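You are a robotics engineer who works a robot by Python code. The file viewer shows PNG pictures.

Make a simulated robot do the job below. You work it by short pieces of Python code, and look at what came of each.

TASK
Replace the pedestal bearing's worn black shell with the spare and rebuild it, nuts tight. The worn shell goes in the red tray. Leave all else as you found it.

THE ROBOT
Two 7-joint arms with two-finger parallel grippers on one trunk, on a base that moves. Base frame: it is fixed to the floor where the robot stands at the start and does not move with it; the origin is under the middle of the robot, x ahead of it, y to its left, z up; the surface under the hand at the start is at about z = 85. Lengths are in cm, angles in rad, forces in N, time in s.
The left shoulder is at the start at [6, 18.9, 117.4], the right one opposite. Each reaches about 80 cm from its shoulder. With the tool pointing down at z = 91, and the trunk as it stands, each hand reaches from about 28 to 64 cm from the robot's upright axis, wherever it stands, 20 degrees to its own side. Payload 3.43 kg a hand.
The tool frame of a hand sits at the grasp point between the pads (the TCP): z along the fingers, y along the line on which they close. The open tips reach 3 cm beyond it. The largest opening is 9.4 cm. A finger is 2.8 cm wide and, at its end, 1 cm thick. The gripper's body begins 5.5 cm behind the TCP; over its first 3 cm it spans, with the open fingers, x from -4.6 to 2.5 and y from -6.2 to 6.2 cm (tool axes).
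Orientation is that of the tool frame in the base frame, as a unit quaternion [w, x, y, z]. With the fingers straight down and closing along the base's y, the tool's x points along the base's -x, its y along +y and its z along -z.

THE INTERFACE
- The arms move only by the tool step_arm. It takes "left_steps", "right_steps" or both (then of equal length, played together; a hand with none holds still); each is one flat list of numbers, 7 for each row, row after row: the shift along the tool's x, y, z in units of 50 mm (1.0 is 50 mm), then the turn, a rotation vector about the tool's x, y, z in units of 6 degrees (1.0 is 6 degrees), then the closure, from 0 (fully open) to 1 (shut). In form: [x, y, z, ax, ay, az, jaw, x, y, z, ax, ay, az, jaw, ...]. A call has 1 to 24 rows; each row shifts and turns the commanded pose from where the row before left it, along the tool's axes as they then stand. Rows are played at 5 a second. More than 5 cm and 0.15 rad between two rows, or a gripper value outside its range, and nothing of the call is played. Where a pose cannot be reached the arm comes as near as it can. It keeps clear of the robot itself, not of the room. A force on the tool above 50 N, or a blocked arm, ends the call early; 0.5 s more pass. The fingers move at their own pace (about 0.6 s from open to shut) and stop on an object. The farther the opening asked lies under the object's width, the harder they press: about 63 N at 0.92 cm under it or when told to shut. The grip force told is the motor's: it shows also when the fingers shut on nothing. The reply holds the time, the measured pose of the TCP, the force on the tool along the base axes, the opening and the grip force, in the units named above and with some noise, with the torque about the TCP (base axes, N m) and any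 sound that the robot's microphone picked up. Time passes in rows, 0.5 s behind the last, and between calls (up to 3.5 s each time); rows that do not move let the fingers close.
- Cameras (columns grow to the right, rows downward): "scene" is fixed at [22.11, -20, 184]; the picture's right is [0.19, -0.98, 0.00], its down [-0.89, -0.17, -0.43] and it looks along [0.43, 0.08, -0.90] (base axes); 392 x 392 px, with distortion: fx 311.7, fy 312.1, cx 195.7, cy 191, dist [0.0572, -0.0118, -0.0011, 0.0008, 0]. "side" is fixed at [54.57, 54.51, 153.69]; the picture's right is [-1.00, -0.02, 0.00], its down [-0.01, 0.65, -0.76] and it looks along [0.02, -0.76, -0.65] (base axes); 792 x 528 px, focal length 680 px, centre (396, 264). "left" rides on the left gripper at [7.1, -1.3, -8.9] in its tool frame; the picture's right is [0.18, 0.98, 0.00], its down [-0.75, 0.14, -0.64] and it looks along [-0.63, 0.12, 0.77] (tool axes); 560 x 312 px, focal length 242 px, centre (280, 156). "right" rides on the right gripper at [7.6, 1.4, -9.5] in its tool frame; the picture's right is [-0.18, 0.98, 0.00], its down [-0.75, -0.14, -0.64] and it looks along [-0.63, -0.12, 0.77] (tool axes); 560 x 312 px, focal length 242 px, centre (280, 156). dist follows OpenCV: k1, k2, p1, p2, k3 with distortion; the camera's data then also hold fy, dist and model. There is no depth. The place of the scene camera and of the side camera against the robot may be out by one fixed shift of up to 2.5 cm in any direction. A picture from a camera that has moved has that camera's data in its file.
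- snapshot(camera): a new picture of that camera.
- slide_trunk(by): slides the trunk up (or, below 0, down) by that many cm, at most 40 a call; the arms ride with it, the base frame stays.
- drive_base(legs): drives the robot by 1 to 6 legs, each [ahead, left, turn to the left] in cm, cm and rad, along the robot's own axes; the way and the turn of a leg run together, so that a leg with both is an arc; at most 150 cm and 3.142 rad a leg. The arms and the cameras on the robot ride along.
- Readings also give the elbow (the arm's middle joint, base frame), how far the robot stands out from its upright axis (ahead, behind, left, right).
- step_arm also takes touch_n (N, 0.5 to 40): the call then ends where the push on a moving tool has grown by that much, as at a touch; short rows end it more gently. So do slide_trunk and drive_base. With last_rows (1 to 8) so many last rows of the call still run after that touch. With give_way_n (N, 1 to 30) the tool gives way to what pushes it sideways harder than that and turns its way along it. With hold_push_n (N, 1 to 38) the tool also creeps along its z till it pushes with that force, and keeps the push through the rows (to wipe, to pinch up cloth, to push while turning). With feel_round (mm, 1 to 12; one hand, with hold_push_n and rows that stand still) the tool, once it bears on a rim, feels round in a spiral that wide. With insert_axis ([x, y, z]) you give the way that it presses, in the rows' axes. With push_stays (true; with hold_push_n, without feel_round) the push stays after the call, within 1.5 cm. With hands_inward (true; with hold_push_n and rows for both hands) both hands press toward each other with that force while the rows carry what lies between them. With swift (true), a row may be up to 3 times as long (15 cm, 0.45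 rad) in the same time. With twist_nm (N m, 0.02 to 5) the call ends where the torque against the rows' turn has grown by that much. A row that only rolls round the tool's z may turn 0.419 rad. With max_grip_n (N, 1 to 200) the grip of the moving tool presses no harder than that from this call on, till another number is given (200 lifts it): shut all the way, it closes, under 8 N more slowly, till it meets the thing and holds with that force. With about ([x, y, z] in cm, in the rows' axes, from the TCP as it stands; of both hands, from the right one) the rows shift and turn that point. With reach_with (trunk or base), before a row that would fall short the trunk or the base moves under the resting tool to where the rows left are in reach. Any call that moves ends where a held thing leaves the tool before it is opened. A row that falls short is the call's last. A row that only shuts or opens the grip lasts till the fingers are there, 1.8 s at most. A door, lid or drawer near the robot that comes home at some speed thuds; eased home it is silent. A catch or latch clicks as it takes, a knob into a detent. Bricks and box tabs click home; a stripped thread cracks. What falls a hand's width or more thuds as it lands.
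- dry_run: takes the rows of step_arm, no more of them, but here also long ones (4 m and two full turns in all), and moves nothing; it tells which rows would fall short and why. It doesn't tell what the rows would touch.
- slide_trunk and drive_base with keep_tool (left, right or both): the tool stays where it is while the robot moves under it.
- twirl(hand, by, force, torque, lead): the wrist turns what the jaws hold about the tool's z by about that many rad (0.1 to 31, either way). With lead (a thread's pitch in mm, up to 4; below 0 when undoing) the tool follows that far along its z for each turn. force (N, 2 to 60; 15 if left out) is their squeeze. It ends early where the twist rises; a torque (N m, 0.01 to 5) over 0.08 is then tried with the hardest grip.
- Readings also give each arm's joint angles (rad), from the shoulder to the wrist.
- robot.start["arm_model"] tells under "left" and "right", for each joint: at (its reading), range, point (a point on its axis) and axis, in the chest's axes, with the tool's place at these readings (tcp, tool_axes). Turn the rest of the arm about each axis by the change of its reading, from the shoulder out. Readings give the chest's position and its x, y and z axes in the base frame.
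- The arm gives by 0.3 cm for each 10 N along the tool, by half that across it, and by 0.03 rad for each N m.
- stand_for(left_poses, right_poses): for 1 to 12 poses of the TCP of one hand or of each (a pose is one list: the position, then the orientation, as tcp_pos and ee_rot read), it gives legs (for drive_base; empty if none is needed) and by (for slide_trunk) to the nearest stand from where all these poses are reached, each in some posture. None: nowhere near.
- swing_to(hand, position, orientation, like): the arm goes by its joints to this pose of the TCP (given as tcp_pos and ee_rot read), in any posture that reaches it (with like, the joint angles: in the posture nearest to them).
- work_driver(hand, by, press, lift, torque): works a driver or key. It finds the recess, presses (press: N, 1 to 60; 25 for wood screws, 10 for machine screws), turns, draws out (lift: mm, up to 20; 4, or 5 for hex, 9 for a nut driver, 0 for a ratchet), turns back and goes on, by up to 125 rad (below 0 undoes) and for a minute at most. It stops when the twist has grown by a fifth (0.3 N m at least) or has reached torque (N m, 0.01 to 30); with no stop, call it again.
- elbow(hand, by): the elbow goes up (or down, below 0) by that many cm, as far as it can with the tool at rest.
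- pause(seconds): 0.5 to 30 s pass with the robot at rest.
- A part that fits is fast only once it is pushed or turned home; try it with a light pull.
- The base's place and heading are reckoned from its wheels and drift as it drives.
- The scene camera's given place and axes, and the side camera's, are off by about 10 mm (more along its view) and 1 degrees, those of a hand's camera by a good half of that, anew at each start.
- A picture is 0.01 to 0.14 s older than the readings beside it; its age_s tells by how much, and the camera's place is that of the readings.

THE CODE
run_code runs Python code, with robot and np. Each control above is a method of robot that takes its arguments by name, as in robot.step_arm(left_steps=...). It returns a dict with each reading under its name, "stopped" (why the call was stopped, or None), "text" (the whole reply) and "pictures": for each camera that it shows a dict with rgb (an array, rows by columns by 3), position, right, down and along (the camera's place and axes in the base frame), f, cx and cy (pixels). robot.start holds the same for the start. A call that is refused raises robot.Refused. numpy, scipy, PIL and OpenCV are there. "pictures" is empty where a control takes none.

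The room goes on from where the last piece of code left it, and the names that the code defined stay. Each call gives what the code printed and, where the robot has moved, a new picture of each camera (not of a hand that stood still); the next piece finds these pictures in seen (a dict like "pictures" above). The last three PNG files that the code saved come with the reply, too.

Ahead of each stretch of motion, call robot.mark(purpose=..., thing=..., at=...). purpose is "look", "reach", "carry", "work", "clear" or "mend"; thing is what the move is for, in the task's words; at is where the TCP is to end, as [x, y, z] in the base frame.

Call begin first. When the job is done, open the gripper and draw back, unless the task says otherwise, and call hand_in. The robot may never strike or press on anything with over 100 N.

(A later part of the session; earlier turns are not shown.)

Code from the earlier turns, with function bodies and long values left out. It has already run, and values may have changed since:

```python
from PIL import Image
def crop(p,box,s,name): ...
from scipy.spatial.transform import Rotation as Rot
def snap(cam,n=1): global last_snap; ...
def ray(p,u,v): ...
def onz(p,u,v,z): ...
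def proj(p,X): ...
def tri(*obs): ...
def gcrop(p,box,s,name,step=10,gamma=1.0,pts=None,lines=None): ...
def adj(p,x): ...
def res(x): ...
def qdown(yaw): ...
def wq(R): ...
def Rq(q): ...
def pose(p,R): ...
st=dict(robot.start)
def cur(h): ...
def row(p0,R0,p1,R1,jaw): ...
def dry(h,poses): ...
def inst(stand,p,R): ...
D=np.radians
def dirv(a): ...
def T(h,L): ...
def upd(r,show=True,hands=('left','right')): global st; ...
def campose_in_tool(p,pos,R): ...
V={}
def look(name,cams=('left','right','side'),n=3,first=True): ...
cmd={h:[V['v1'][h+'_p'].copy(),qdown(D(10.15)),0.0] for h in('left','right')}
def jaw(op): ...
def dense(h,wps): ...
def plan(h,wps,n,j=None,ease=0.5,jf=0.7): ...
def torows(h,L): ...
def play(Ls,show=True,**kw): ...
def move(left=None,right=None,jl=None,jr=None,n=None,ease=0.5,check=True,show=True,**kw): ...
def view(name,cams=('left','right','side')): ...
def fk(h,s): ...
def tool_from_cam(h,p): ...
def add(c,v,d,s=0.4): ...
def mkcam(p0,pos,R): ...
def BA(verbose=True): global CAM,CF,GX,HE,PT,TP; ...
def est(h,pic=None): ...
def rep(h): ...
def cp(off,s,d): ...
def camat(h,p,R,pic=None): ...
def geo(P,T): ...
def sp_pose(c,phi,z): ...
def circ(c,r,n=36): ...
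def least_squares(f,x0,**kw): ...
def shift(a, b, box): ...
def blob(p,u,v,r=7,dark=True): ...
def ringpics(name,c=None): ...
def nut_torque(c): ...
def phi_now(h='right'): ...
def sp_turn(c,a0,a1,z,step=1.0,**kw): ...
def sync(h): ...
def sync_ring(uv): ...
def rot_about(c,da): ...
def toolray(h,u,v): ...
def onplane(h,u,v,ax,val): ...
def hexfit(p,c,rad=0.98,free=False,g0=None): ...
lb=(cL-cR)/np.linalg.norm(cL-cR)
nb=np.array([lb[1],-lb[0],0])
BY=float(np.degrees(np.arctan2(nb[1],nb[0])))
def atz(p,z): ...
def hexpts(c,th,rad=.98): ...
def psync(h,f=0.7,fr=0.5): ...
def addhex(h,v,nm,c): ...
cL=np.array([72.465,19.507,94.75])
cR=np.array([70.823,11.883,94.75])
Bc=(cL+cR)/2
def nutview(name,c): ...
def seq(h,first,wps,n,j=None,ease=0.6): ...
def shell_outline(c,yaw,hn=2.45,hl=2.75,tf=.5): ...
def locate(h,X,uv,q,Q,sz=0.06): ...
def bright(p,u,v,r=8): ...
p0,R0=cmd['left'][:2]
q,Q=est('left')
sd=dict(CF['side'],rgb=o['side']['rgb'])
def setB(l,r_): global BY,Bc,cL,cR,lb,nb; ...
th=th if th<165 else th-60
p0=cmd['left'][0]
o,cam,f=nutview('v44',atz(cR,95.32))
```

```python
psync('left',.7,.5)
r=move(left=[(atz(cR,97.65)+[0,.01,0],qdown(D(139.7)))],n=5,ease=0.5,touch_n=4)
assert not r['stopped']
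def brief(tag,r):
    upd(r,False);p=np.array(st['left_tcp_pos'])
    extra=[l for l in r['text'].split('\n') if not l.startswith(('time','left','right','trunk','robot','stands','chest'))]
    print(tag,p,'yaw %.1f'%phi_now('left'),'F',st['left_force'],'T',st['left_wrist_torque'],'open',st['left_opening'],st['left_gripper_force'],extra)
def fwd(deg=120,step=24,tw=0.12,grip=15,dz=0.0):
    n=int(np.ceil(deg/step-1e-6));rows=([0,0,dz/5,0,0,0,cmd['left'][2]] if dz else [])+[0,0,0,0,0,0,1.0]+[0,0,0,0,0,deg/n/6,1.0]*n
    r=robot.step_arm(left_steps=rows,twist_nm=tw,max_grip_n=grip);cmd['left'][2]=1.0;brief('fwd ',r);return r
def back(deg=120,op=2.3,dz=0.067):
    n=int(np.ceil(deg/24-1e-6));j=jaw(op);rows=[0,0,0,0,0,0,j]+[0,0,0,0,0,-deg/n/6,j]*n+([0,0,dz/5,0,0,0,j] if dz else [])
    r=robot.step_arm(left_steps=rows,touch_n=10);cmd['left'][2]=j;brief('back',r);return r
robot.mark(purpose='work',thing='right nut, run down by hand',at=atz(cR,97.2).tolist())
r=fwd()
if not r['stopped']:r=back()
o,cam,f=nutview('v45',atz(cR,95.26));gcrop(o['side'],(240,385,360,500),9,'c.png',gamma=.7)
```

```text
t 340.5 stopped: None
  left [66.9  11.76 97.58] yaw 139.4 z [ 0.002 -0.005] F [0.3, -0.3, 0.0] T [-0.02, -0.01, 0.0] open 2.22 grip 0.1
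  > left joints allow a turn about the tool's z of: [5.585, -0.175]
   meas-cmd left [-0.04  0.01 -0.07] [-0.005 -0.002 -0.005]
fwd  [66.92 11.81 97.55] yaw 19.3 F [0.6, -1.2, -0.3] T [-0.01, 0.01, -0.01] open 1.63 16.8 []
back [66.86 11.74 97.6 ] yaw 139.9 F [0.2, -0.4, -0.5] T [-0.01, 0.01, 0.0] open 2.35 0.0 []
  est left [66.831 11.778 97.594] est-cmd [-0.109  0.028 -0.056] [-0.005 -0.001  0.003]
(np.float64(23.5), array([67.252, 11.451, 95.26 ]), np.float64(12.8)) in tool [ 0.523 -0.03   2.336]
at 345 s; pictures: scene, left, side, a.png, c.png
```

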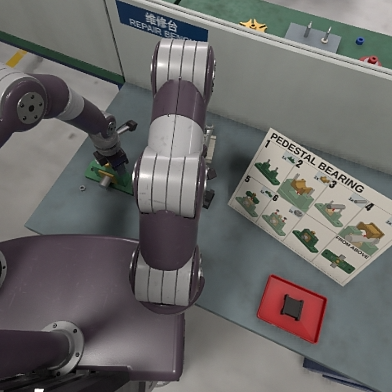

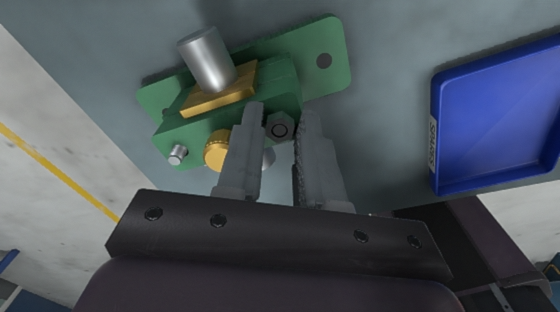

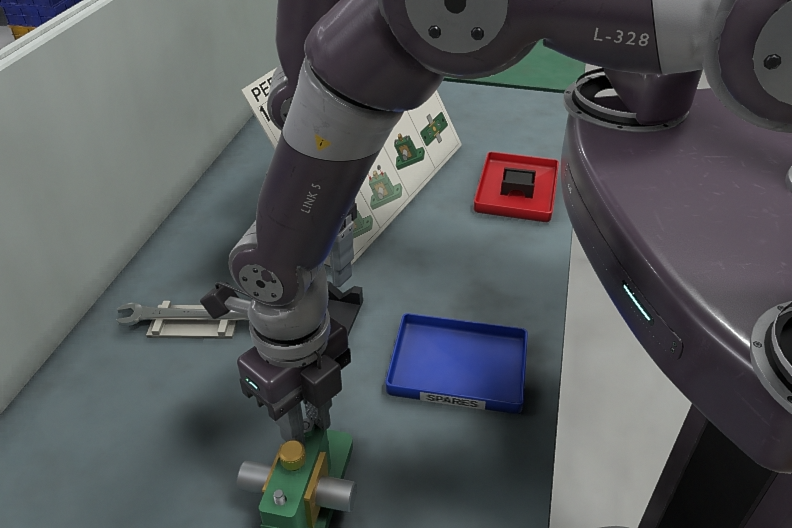

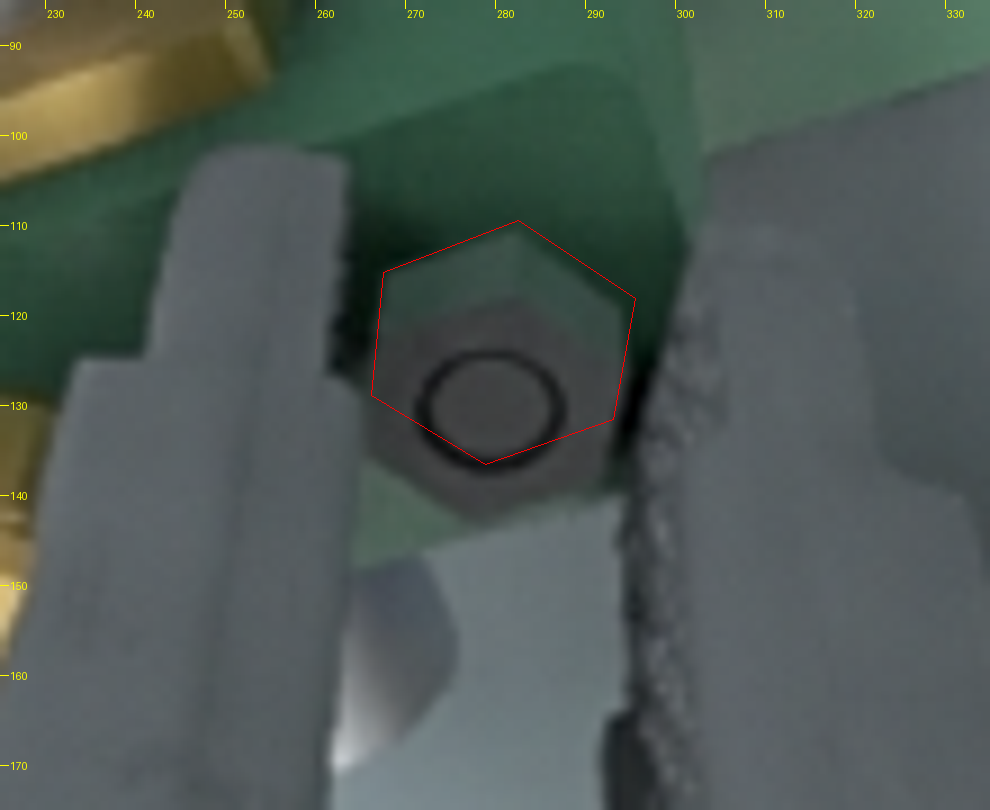

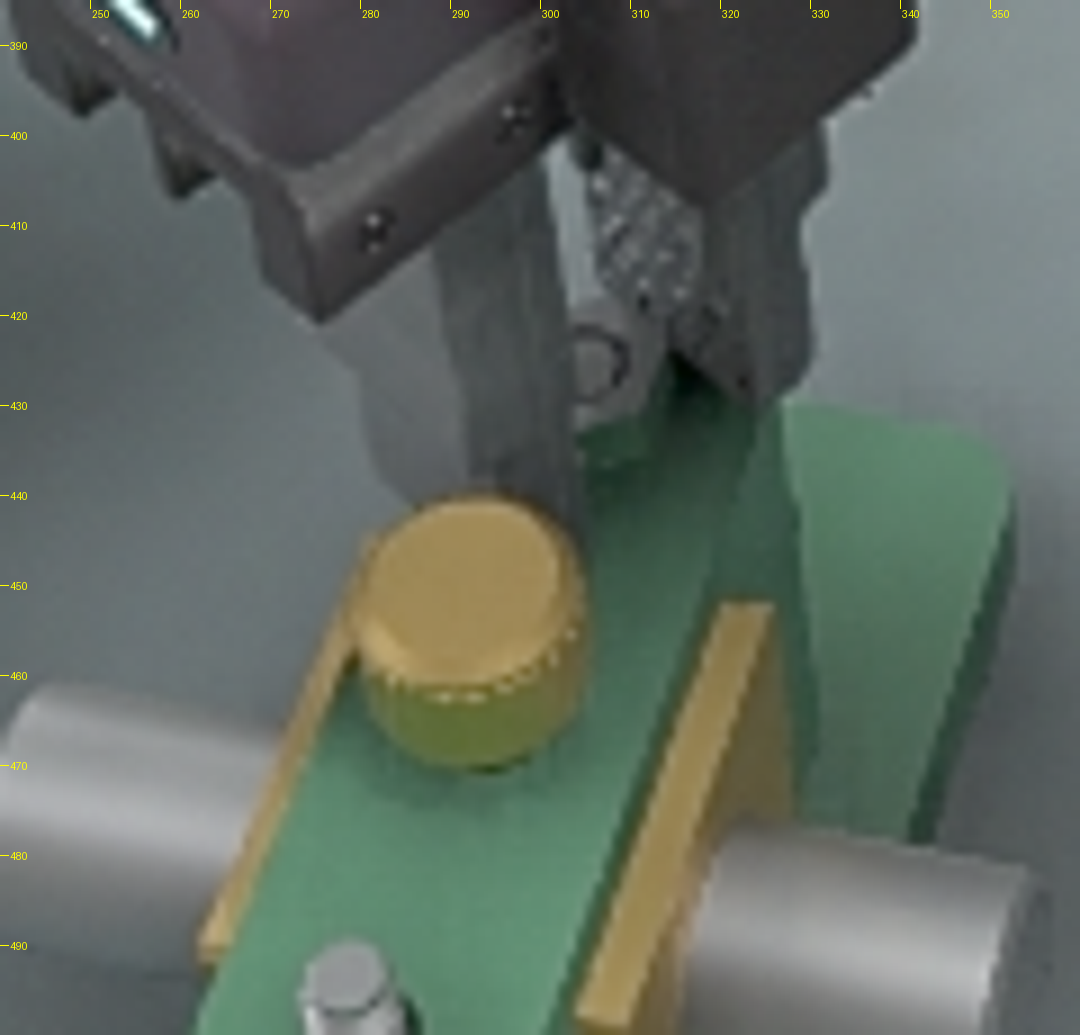

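```python
for i in range(6):
    r=fwd(step=24 if i<4 else 15)
    if r['stopped'] or np.linalg.norm(st['left_force'])>8:break
    r=back(dz=0.06 if st['left_tcp_pos'][2]>97.25 else 0)
    if r['stopped'] or np.linalg.norm(st['left_force'])>5:break
o,cam,f=nutview('v46',atz(cR,94.85));gcrop(o['side'],(240,385,360,500),9,'c.png',gamma=.7)
```

```text
fwd  [66.99 11.68 97.43] yaw 19.5 F [5.3, 0.5, -1.4] T [0.03, -0.06, 0.01] open 1.65 13.2 []
back [66.94 11.71 97.41] yaw 140.1 F [0.3, -0.1, 0.2] T [-0.04, -0.02, -0.01] open 2.25 0.0 []
fwd  [66.87 11.67 97.35] yaw 19.6 F [3.3, -2.9, 0.0] T [-0.04, 0.0, -0.02] open 1.66 16.2 []
back [66.85 11.68 97.27] yaw 140.0 F [0.1, -0.2, -0.1] T [-0.02, 0.0, 0.02] open 2.34 0.0 []
fwd  [66.85 11.68 97.25] yaw 19.2 F [2.8, -1.1, 0.5] T [0.03, 0.0, 0.01] open 1.66 12.9 []
back [66.91 11.58 97.54] yaw 139.8 F [-0.1, 0.4, 0.2] T [-0.04, 0.02, 0.02] open 2.27 0.2 []
fwd  [66.93 11.7  97.23] yaw 19.5 F [-0.1, -1.1, -0.5] T [0.0, -0.03, 0.02] open 1.65 17.0 []
back [66.77 11.62 97.43] yaw 139.8 F [-0.1, 0.0, 0.2] T [0.01, -0.03, -0.01] open 2.32 0.0 []
fwd  [66.86 11.58 97.13] yaw 19.7 F [1.0, -1.4, 0.7] T [-0.02, -0.1, 0.0] open 1.65 12.8 []
back [66.96 11.56 97.23] yaw 139.8 F [0.2, -0.1, 0.4] T [0.0, 0.03, 0.04] open 2.27 0.0 []
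fwd  [66.91 11.59 97.2 ] yaw 19.6 F [0.2, -0.8, -0.4] T [0.02, -0.04, -0.02] open 1.64 16.5 []
back [66.92 11.76 97.45] yaw 139.9 F [-0.2, -0.3, 0.3] T [-0.01, -0.01, -0.01] open 2.35 0.1 []
  est left [66.961 11.701 97.417] est-cmd [ 0.021 -0.049 -0.233] [-0.001 -0.006  0.005]
(np.float64(21.9), array([67.176, 11.464, 94.85 ]), np.float64(11.9)) in tool [0.304 0.051 2.568]
at 371 s; pictures: scene, side, a.png, c.png
```

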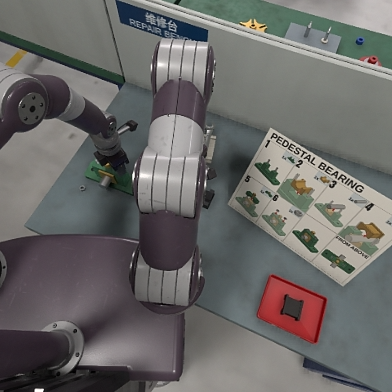

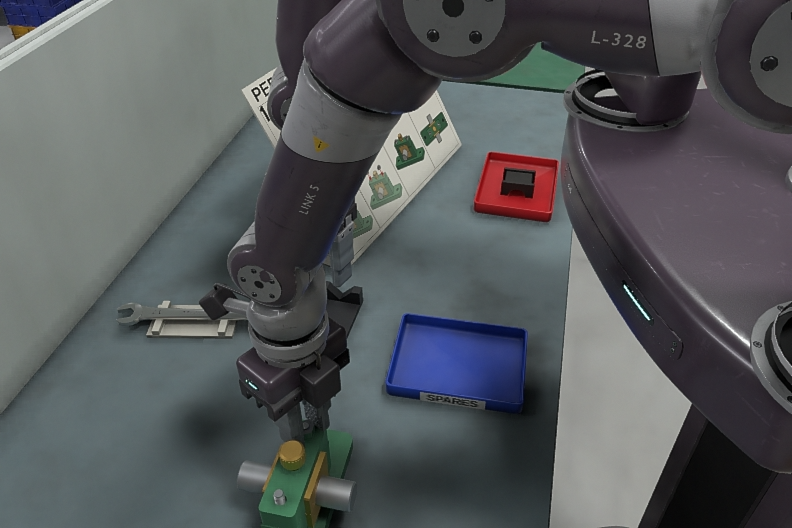

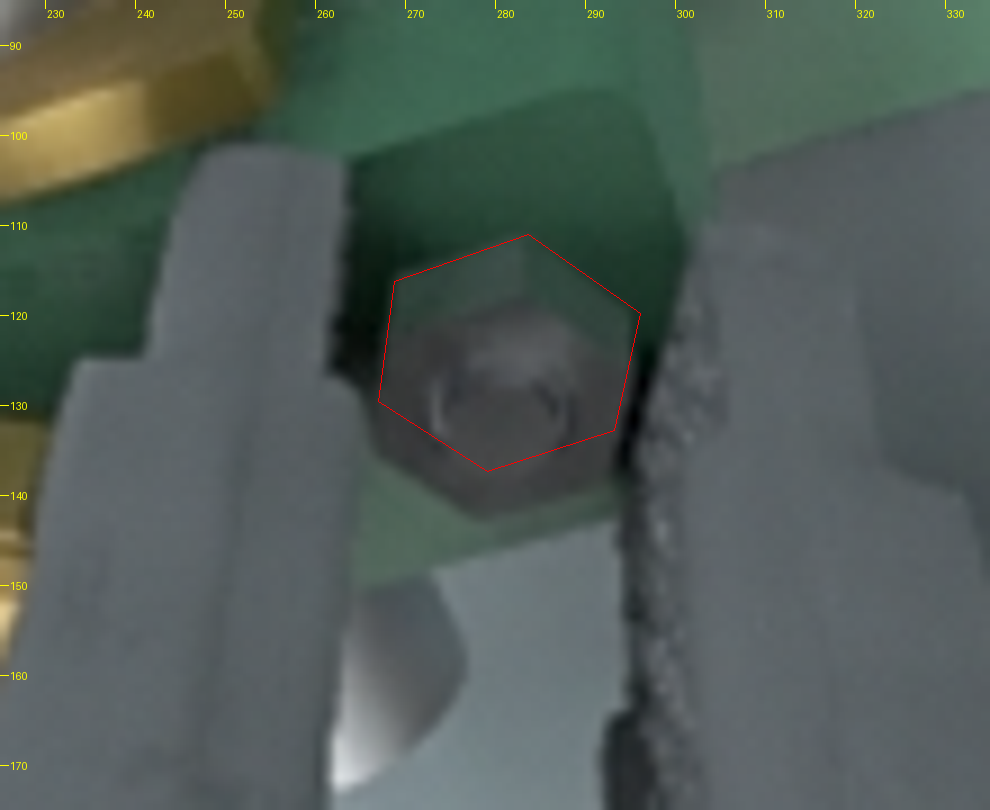

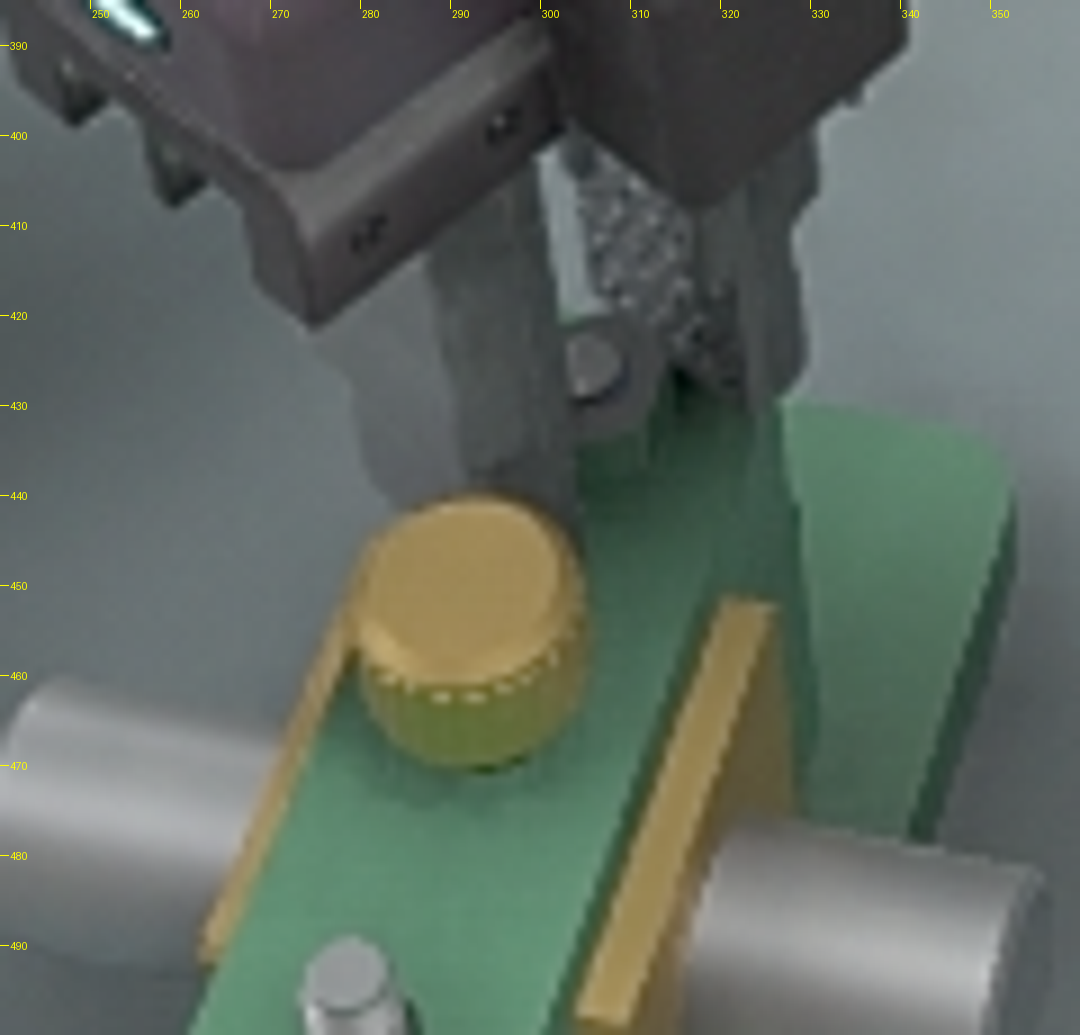

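```python
for i in range(5):
    r=fwd(step=10,tw=0.15,grip=25)
    if r['stopped'] or np.linalg.norm(st['left_force'])>8:break
    r=back(dz=0.05 if st['left_tcp_pos'][2]>97.3 else 0)
    if r['stopped'] or np.linalg.norm(st['left_force'])>5:break
o,cam,f=nutview('v47',atz(cR,94.8));gcrop(o['side'],(240,385,360,500),9,'c.png',gamma=.7)
```

```text
fwd  [66.97 11.8  97.3 ] yaw 19.5 F [0.7, -1.1, -0.6] T [-0.03, -0.04, 0.03] open 1.62 23.2 []
back [66.91 11.67 97.4 ] yaw 139.5 F [-0.9, 0.3, 0.6] T [0.02, 0.06, 0.01] open 2.31 0.0 []
fwd  [66.9  11.69 97.36] yaw 19.5 F [1.4, -0.4, 0.3] T [-0.07, -0.05, 0.0] open 1.66 23.7 []
back [66.83 11.68 97.37] yaw 139.7 F [-0.4, -0.1, 0.0] T [0.03, -0.01, -0.01] open 2.37 0.0 []
fwd  [66.95 11.69 97.3 ] yaw 19.5 F [2.4, 2.3, 0.9] T [0.01, -0.02, 0.05] open 1.64 22.6 []
back [66.77 11.62 97.29] yaw 139.8 F [0.3, 0.2, 0.3] T [0.01, 0.01, 0.0] open 2.18 0.1 []
fwd  [67.   11.74 97.08] yaw 19.5 F [1.9, 4.2, 0.5] T [0.15, -0.07, 0.03] open 1.63 23.8 []
back [66.86 11.62 97.45] yaw 139.8 F [-0.6, 1.0, 0.0] T [0.01, 0.01, 0.0] open 2.33 0.1 []
fwd  [66.84 11.76 97.33] yaw 92.8 F [1.0, -0.4, 0.2] T [-0.01, 0.02, -0.15] open 1.62 22.7 ['stopped in row 7 (left hand): the torque grew by the amount asked; the commanded pose is now the measured one']
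  est left [66.898 11.758 97.421] est-cmd [-0.042  0.008 -0.229] [ 0.    -0.003 -0.817]
(np.float64(-4.2), array([67.367, 12.091, 94.8  ]), np.float64(3.4)) in tool [-0.312 -0.478  2.622]
at 397 s; pictures: scene, left, side, a.png, c.png
```

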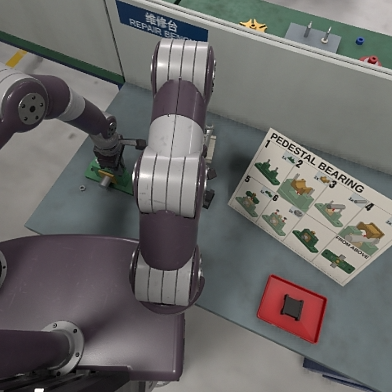

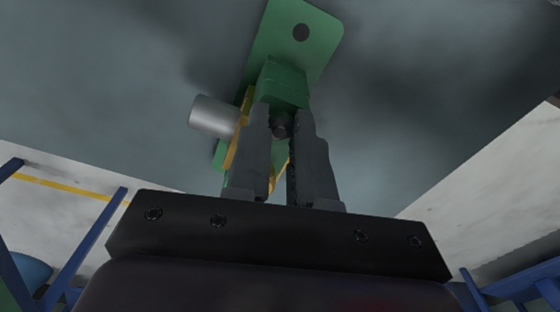

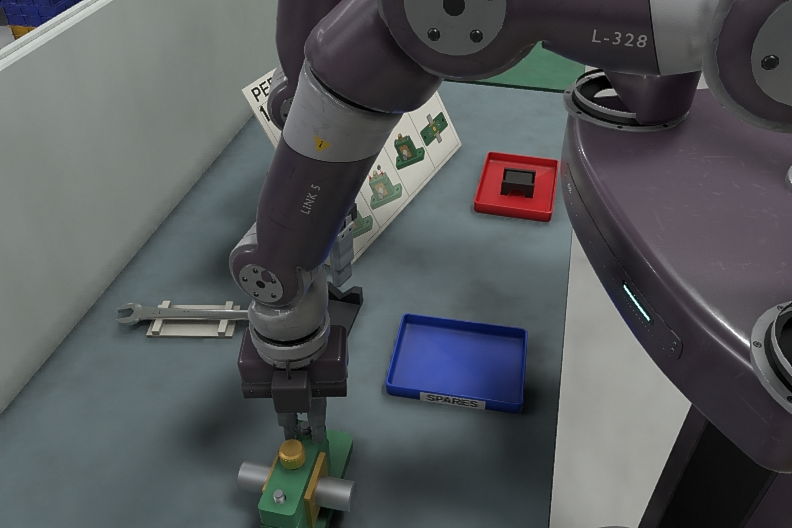

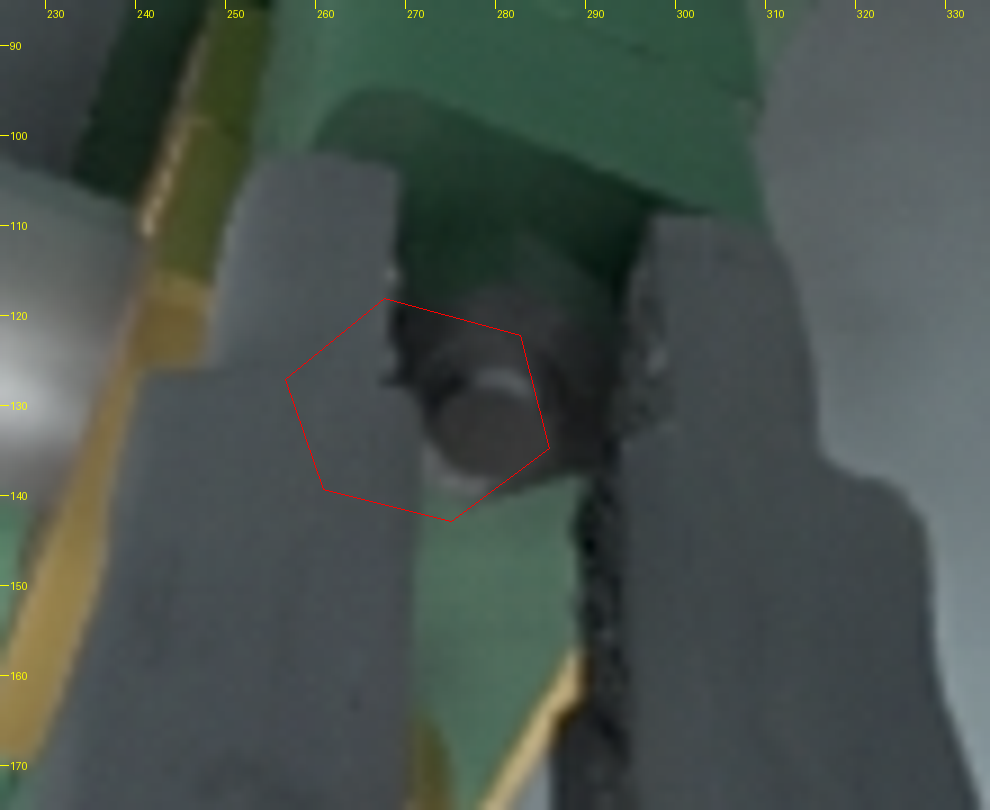

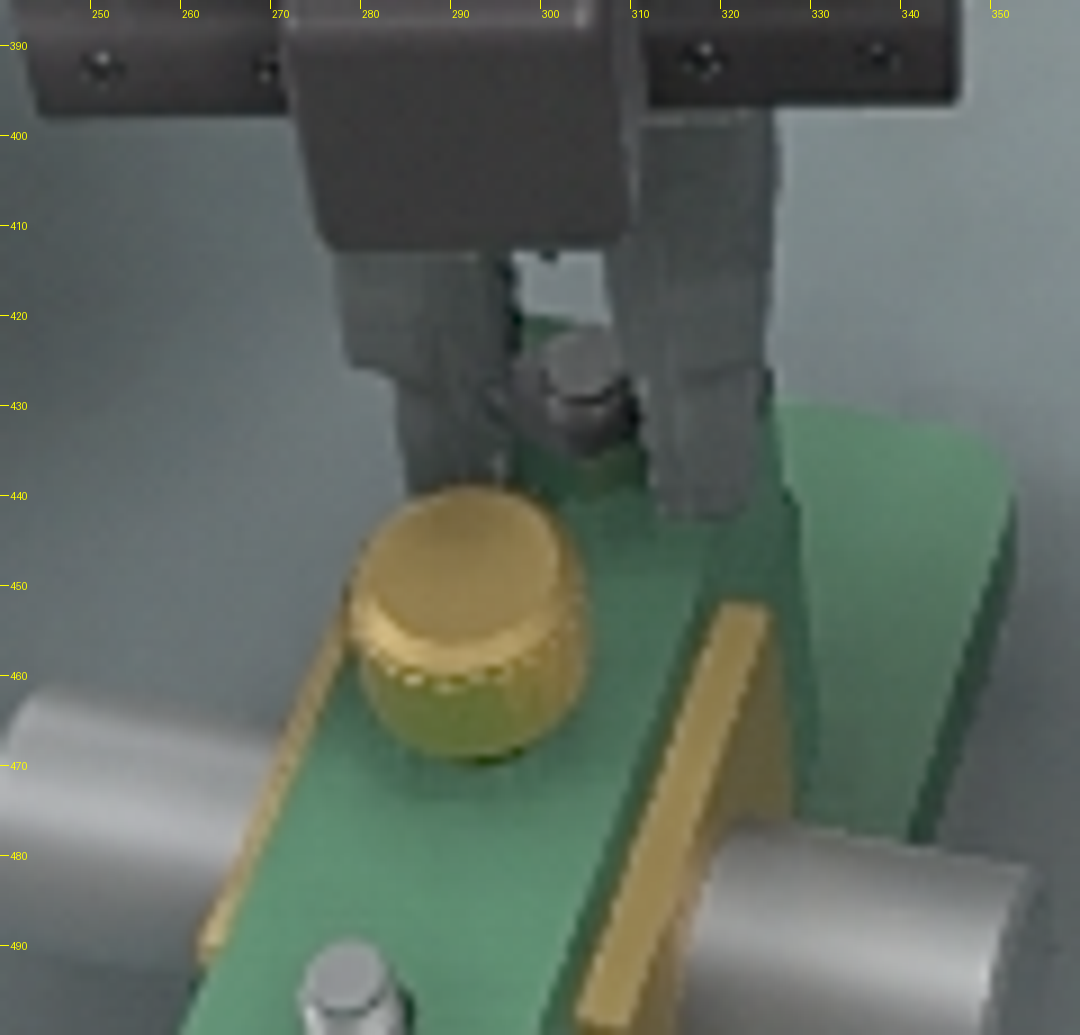

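```python
def pair(views,cam_,box,s,name,gamma=.7):
    ims=[]
    for v in views:
        gcrop(V[v][cam_],box,s,'tmp.png',gamma=gamma);ims.append(np.array(Image.open('tmp.png')))
    import os;os.remove('tmp.png');Image.fromarray(np.concatenate(ims,1)).save(name)
pair(['v46','v47'],'side',(250,410,335,528),8,'a.png')
for nm,b in{'cup':(283,440,304,462),'capLend':(258,506,298,520),'studL':(274,489,284,497),'shaft':(320,478,356,512),'plate':(335,428,356,470),'flange':(303,480,314,505)}.items():print(nm,shift(V['v46']['side'],V['v47']['side'],b))
```

```text
cup [ 1.677 -0.192  0.834]
capLend [-0.463 -1.604  0.997]
studL [-0.143  0.186  0.986]
shaft [-0.064  0.098  0.999]
plate [0.025 0.047 0.999]
flange [-0.144  0.21   0.983]
at 397 s; pictures: a.png
```

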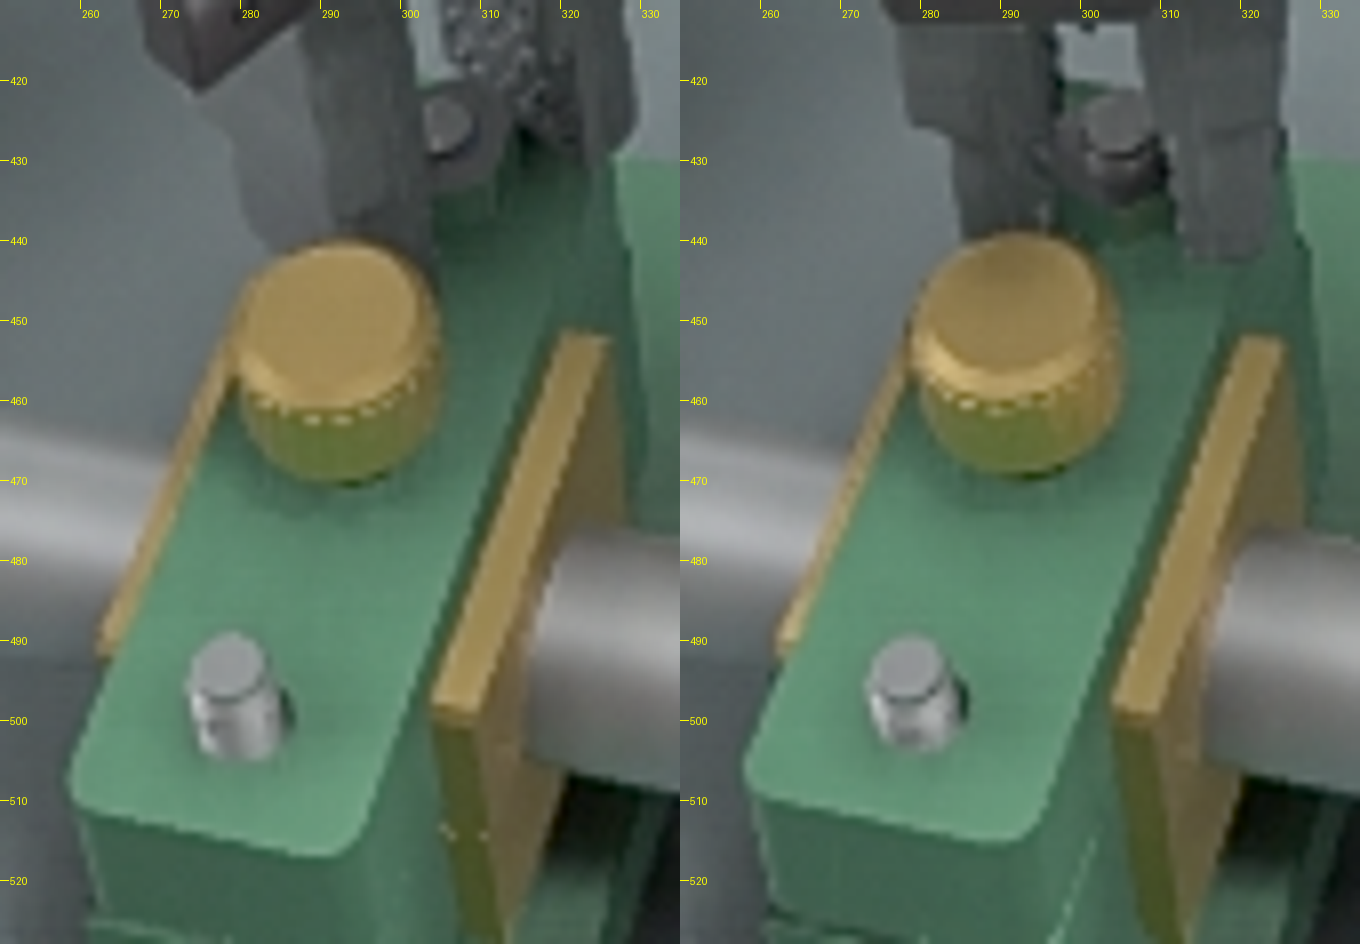

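```python
def capL():return shift(V['v46']['side'],snap('side'),(258,506,298,520))
robot.mark(purpose='work',thing='right nut, eased so the cap lies level',at=atz(cR,97.3).tolist())
def turn(deg,step=12,**kw):
    n=int(np.ceil(abs(deg)/step-1e-6));r=robot.step_arm(left_steps=[0,0,0,0,0,deg/n/6,1.0]*n,**kw);brief('turn',r);return r
r=turn(-23);print(capL())
r=turn(-24);print(capL())
```

```text
turn [66.84 11.76 97.34] yaw 116.1 F [-0.2, -0.8, 2.2] T [-0.06, -0.03, -0.04] open 1.62 22.9 []
[-0.4   -1.686  0.997]
turn [66.84 11.75 97.35] yaw 140.0 F [-0.9, -0.2, 2.8] T [-0.06, 0.0, 0.04] open 1.62 23.0 []
[-0.403 -1.16   0.996]
at 398 s; pictures: scene, left, side
```

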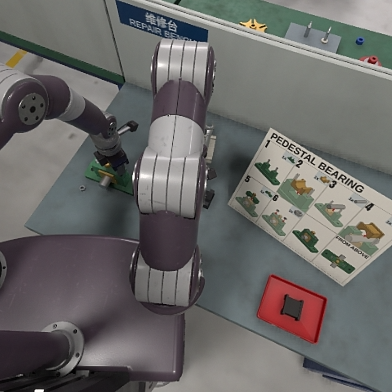

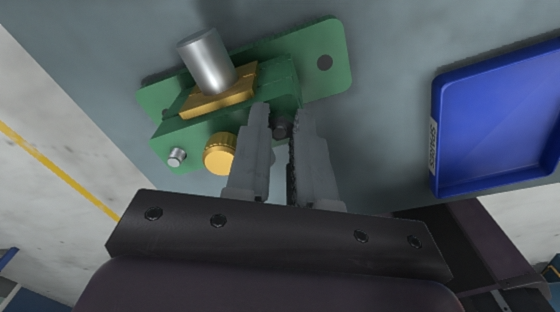

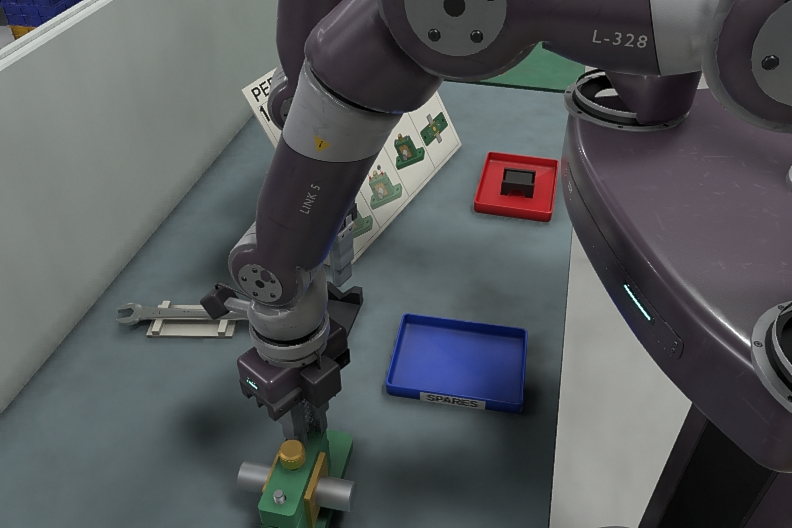

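```python
j=jaw(2.3)
r=robot.step_arm(left_steps=[0,0,0,0,0,0,j]+[0,0,0,0,0,20/6,j]*3+[0,0,0,0,0,0,1.0]+[0,0,0,0,0,-20/6,1.0]*3);brief('ease',r);print(capL())
o=view('v48');pair(['v46','v48'],'side',(250,410,335,528),8,'a.png')
```

```text
ease [66.88 11.74 97.37] yaw 140.5 F [1.2, 0.0, 1.9] T [-0.02, -0.01, 0.0] open 1.62 23.2 []
[-0.476  0.619  0.997]
at 401 s; pictures: scene, side, a.png
```

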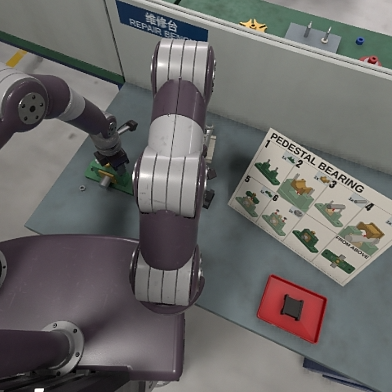

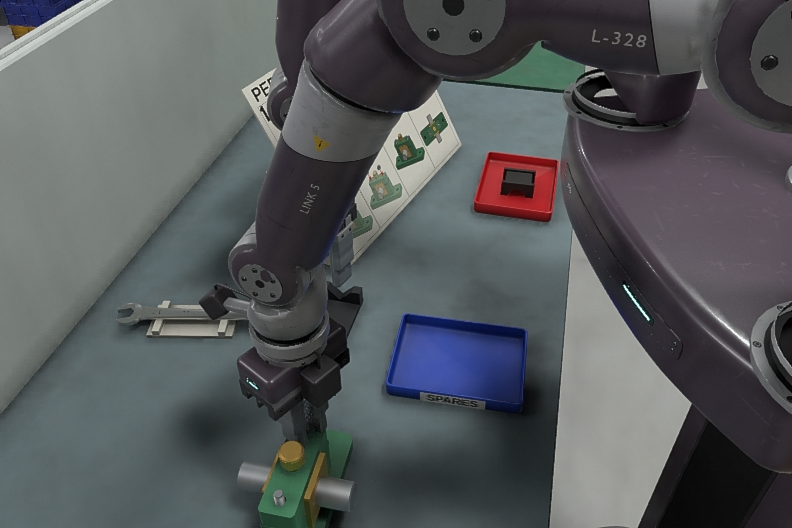

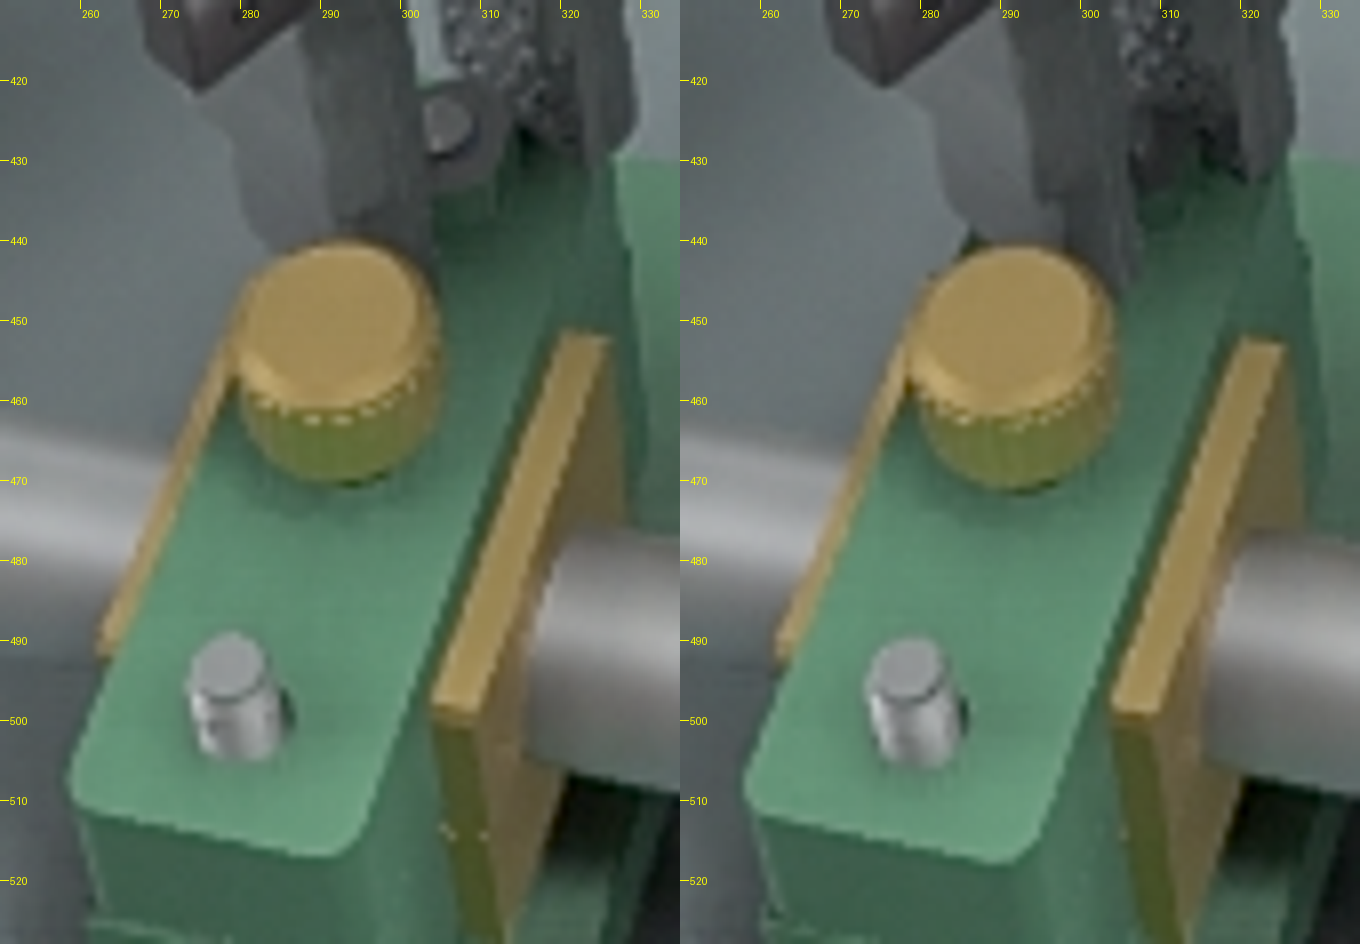

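```python
sync('left');cmd['left'][2]=1.0;p0,R0=cmd['left'][:2]
robot.mark(purpose='clear',thing='right nut',at=atz(p0,101).tolist())
r=play({'left':[(p0,R0,jaw(2.3))]},show=False)
NL_=np.array([61.97,24.78,85.8]);Rn=qdown(D(-1.5))
robot.mark(purpose='reach',thing='left nut',at=atz(NL_,88.15).tolist())
r=move(left=[(atz(p0,100.6),qdown(D(125))),([63,20,101],qdown(D(50))),(atz(NL_,97)+[-.3,.2,0],qdown(D(3))),(atz(NL_,93),Rn),(atz(NL_,89.6),Rn)],jl=jaw(2.9),ease=0.25)
upd(robot.pause(seconds=0.5),False)
o,cam,f=nutview('v49',NL_);gcrop(o['side'],(240,400,400,528),7,'c.png',gamma=.7)
```

```text
t 407.8 stopped: None
  left [61.95 24.99 89.37] yaw -1.9 z [0.    0.004] F [0.7, -0.1, -0.1] T [0.02, 0.02, -0.03] open 2.93 grip 0.0
  > left joints allow a turn about the tool's z of: [2.967, -2.967]
   meas-cmd left [-0.02  0.21 -0.23] [ 0.004 -0.    -0.008]
  est left [61.978 25.032 89.51 ] est-cmd [ 0.008  0.252 -0.09 ] [ 0.003 -0.001 -0.007]
(np.float64(-2.9), array([61.987, 24.959, 85.8  ]), np.float64(85.3)) in tool [-0.006 -0.085  3.709]
at 408 s; pictures: scene, left, side, a.png, c.png
```

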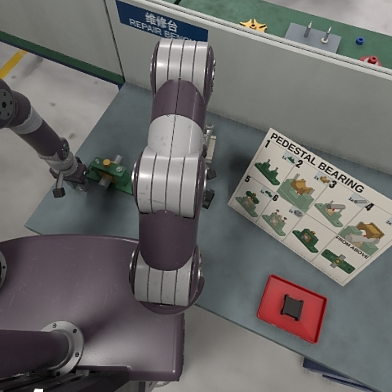

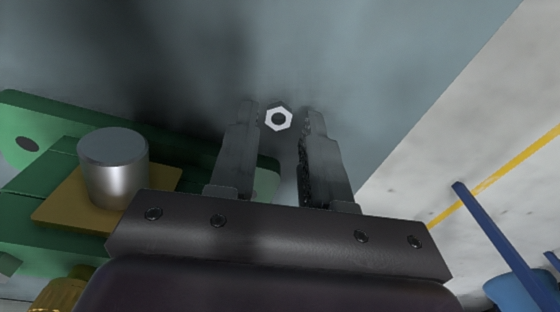

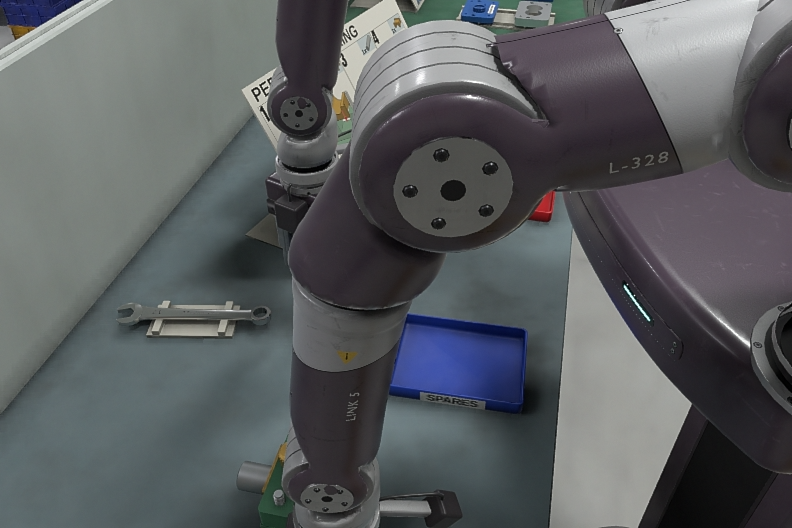

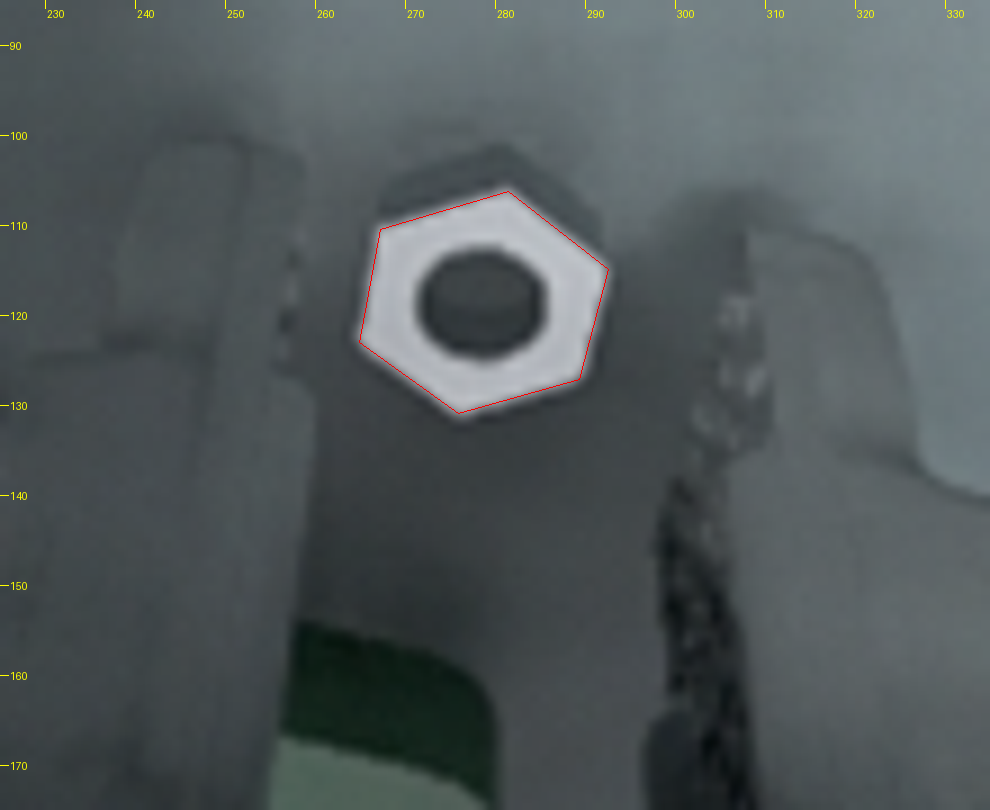

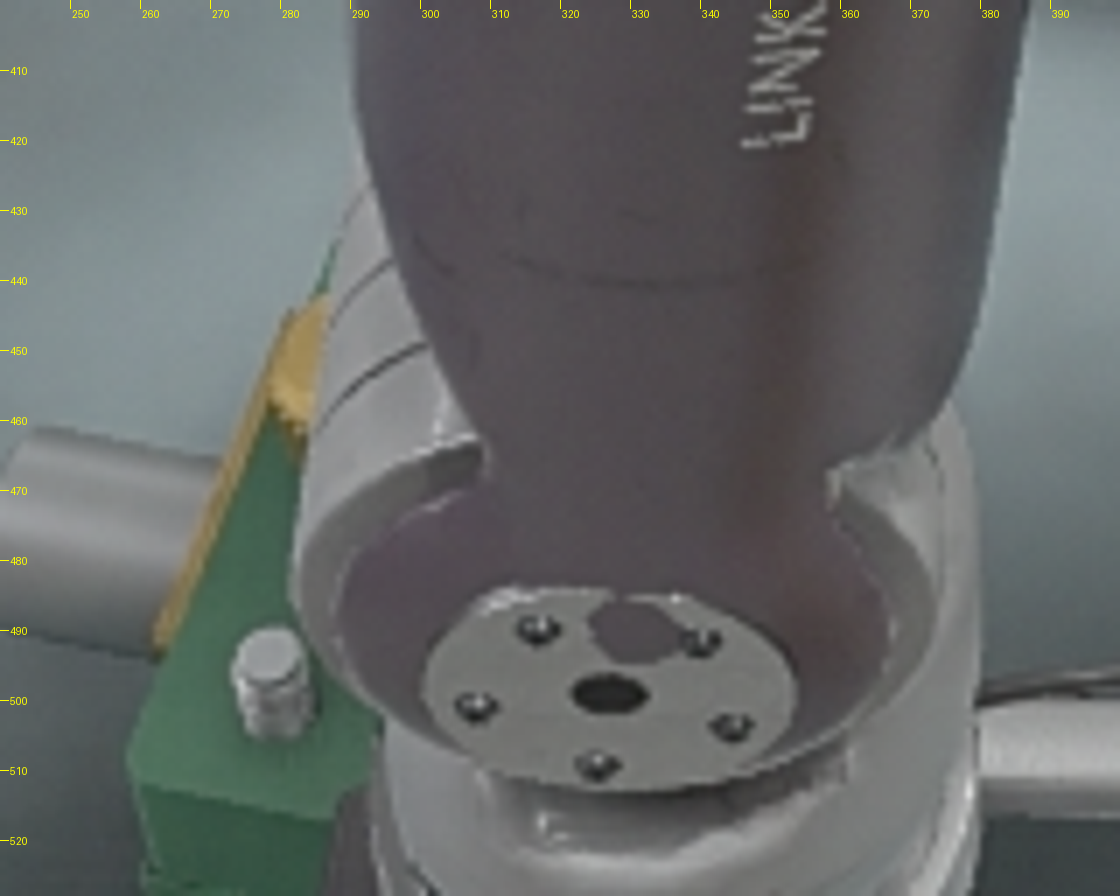

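```python
cmd['left'][0]=est('left')[0];cmd['left'][1]=Rot.from_rotvec([.001,0,-.006])*cmd['left'][1]
G=atz(f[1],88.15)+[0,0.02,0];Rn=qdown(D(-2.6))
r=move(left=[(G,Rn)],n=3,ease=0.5,show=False,touch_n=4);assert not r['stopped'],r['stopped']
r=play({'left':[(G,Rn,1.0)]},max_grip_n=20)
o,cam,f=nutview('v50',atz(G,85.8))
assert 1.5<st['left_opening']<1.8
RL=qdown(D(-41))
robot.mark(purpose='carry',thing='left nut onto its stud',at=atz(cL,98).tolist())
r=move(left=[(atz(G,93)+[-.2,.2,0],Rn),([63.5,23.7,99.5],qdown(D(-18))),(atz(cL,100.6)+[-.4,.4,0],qdown(D(-38))),(atz(cL,99.2),RL)],n=12,ease=0.7)
upd(robot.pause(seconds=0.5),False)
q,Q=rep('left');o=view('v51');cam=camat('left',q,Q,o['left'])
gcrop(o['left'],(150,40,330,175),7,'a.png',gamma=0.7,lines=[proj(cam,circ(c_,r_)) for c_,r_ in((atz(cL,94.0),.49),(atz(cR,95.25),.41))])
gcrop(o['side'],(220,400,350,528),8,'c.png',gamma=.7)
```

```text
t 410.6 stopped: None
  left [62.03 24.94 88.17] yaw -2.4 z [0.002 0.002] F [-0.1, 0.0, -0.5] T [-0.02, -0.02, -0.01] open 1.63 grip 18.8
  > left joints allow a turn about the tool's z of: [2.793, -3.142]
   meas-cmd left [ 0.043 -0.039  0.02 ] [ 0.002 -0.002  0.003]
  est left [61.975 24.843 88.251] est-cmd [-0.011 -0.137  0.101] [ 0.002 -0.001  0.004]
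(np.float64(-4.8), array([61.919, 24.856, 85.8  ]), np.float64(52.1)) in tool [0.058 0.006 2.451]
t 413.5 stopped: None
  left [68.19 19.19 99.32] yaw -41.0 z [-0.001 -0.002] F [0.2, 0.6, -0.6] T [-0.04, -0.03, 0.0] open 1.63 grip 18.5
  > left joints allow a turn about the tool's z of: [2.269, -3.491]
   meas-cmd left [-0.19 -0.2   0.12] [-0.002  0.001  0.001]
  est left [68.167 19.151 99.364] est-cmd [-0.213 -0.239  0.164] [ 0.001 -0.002  0.001]
at 414 s; pictures: scene, left, side, a.png, c.png
```

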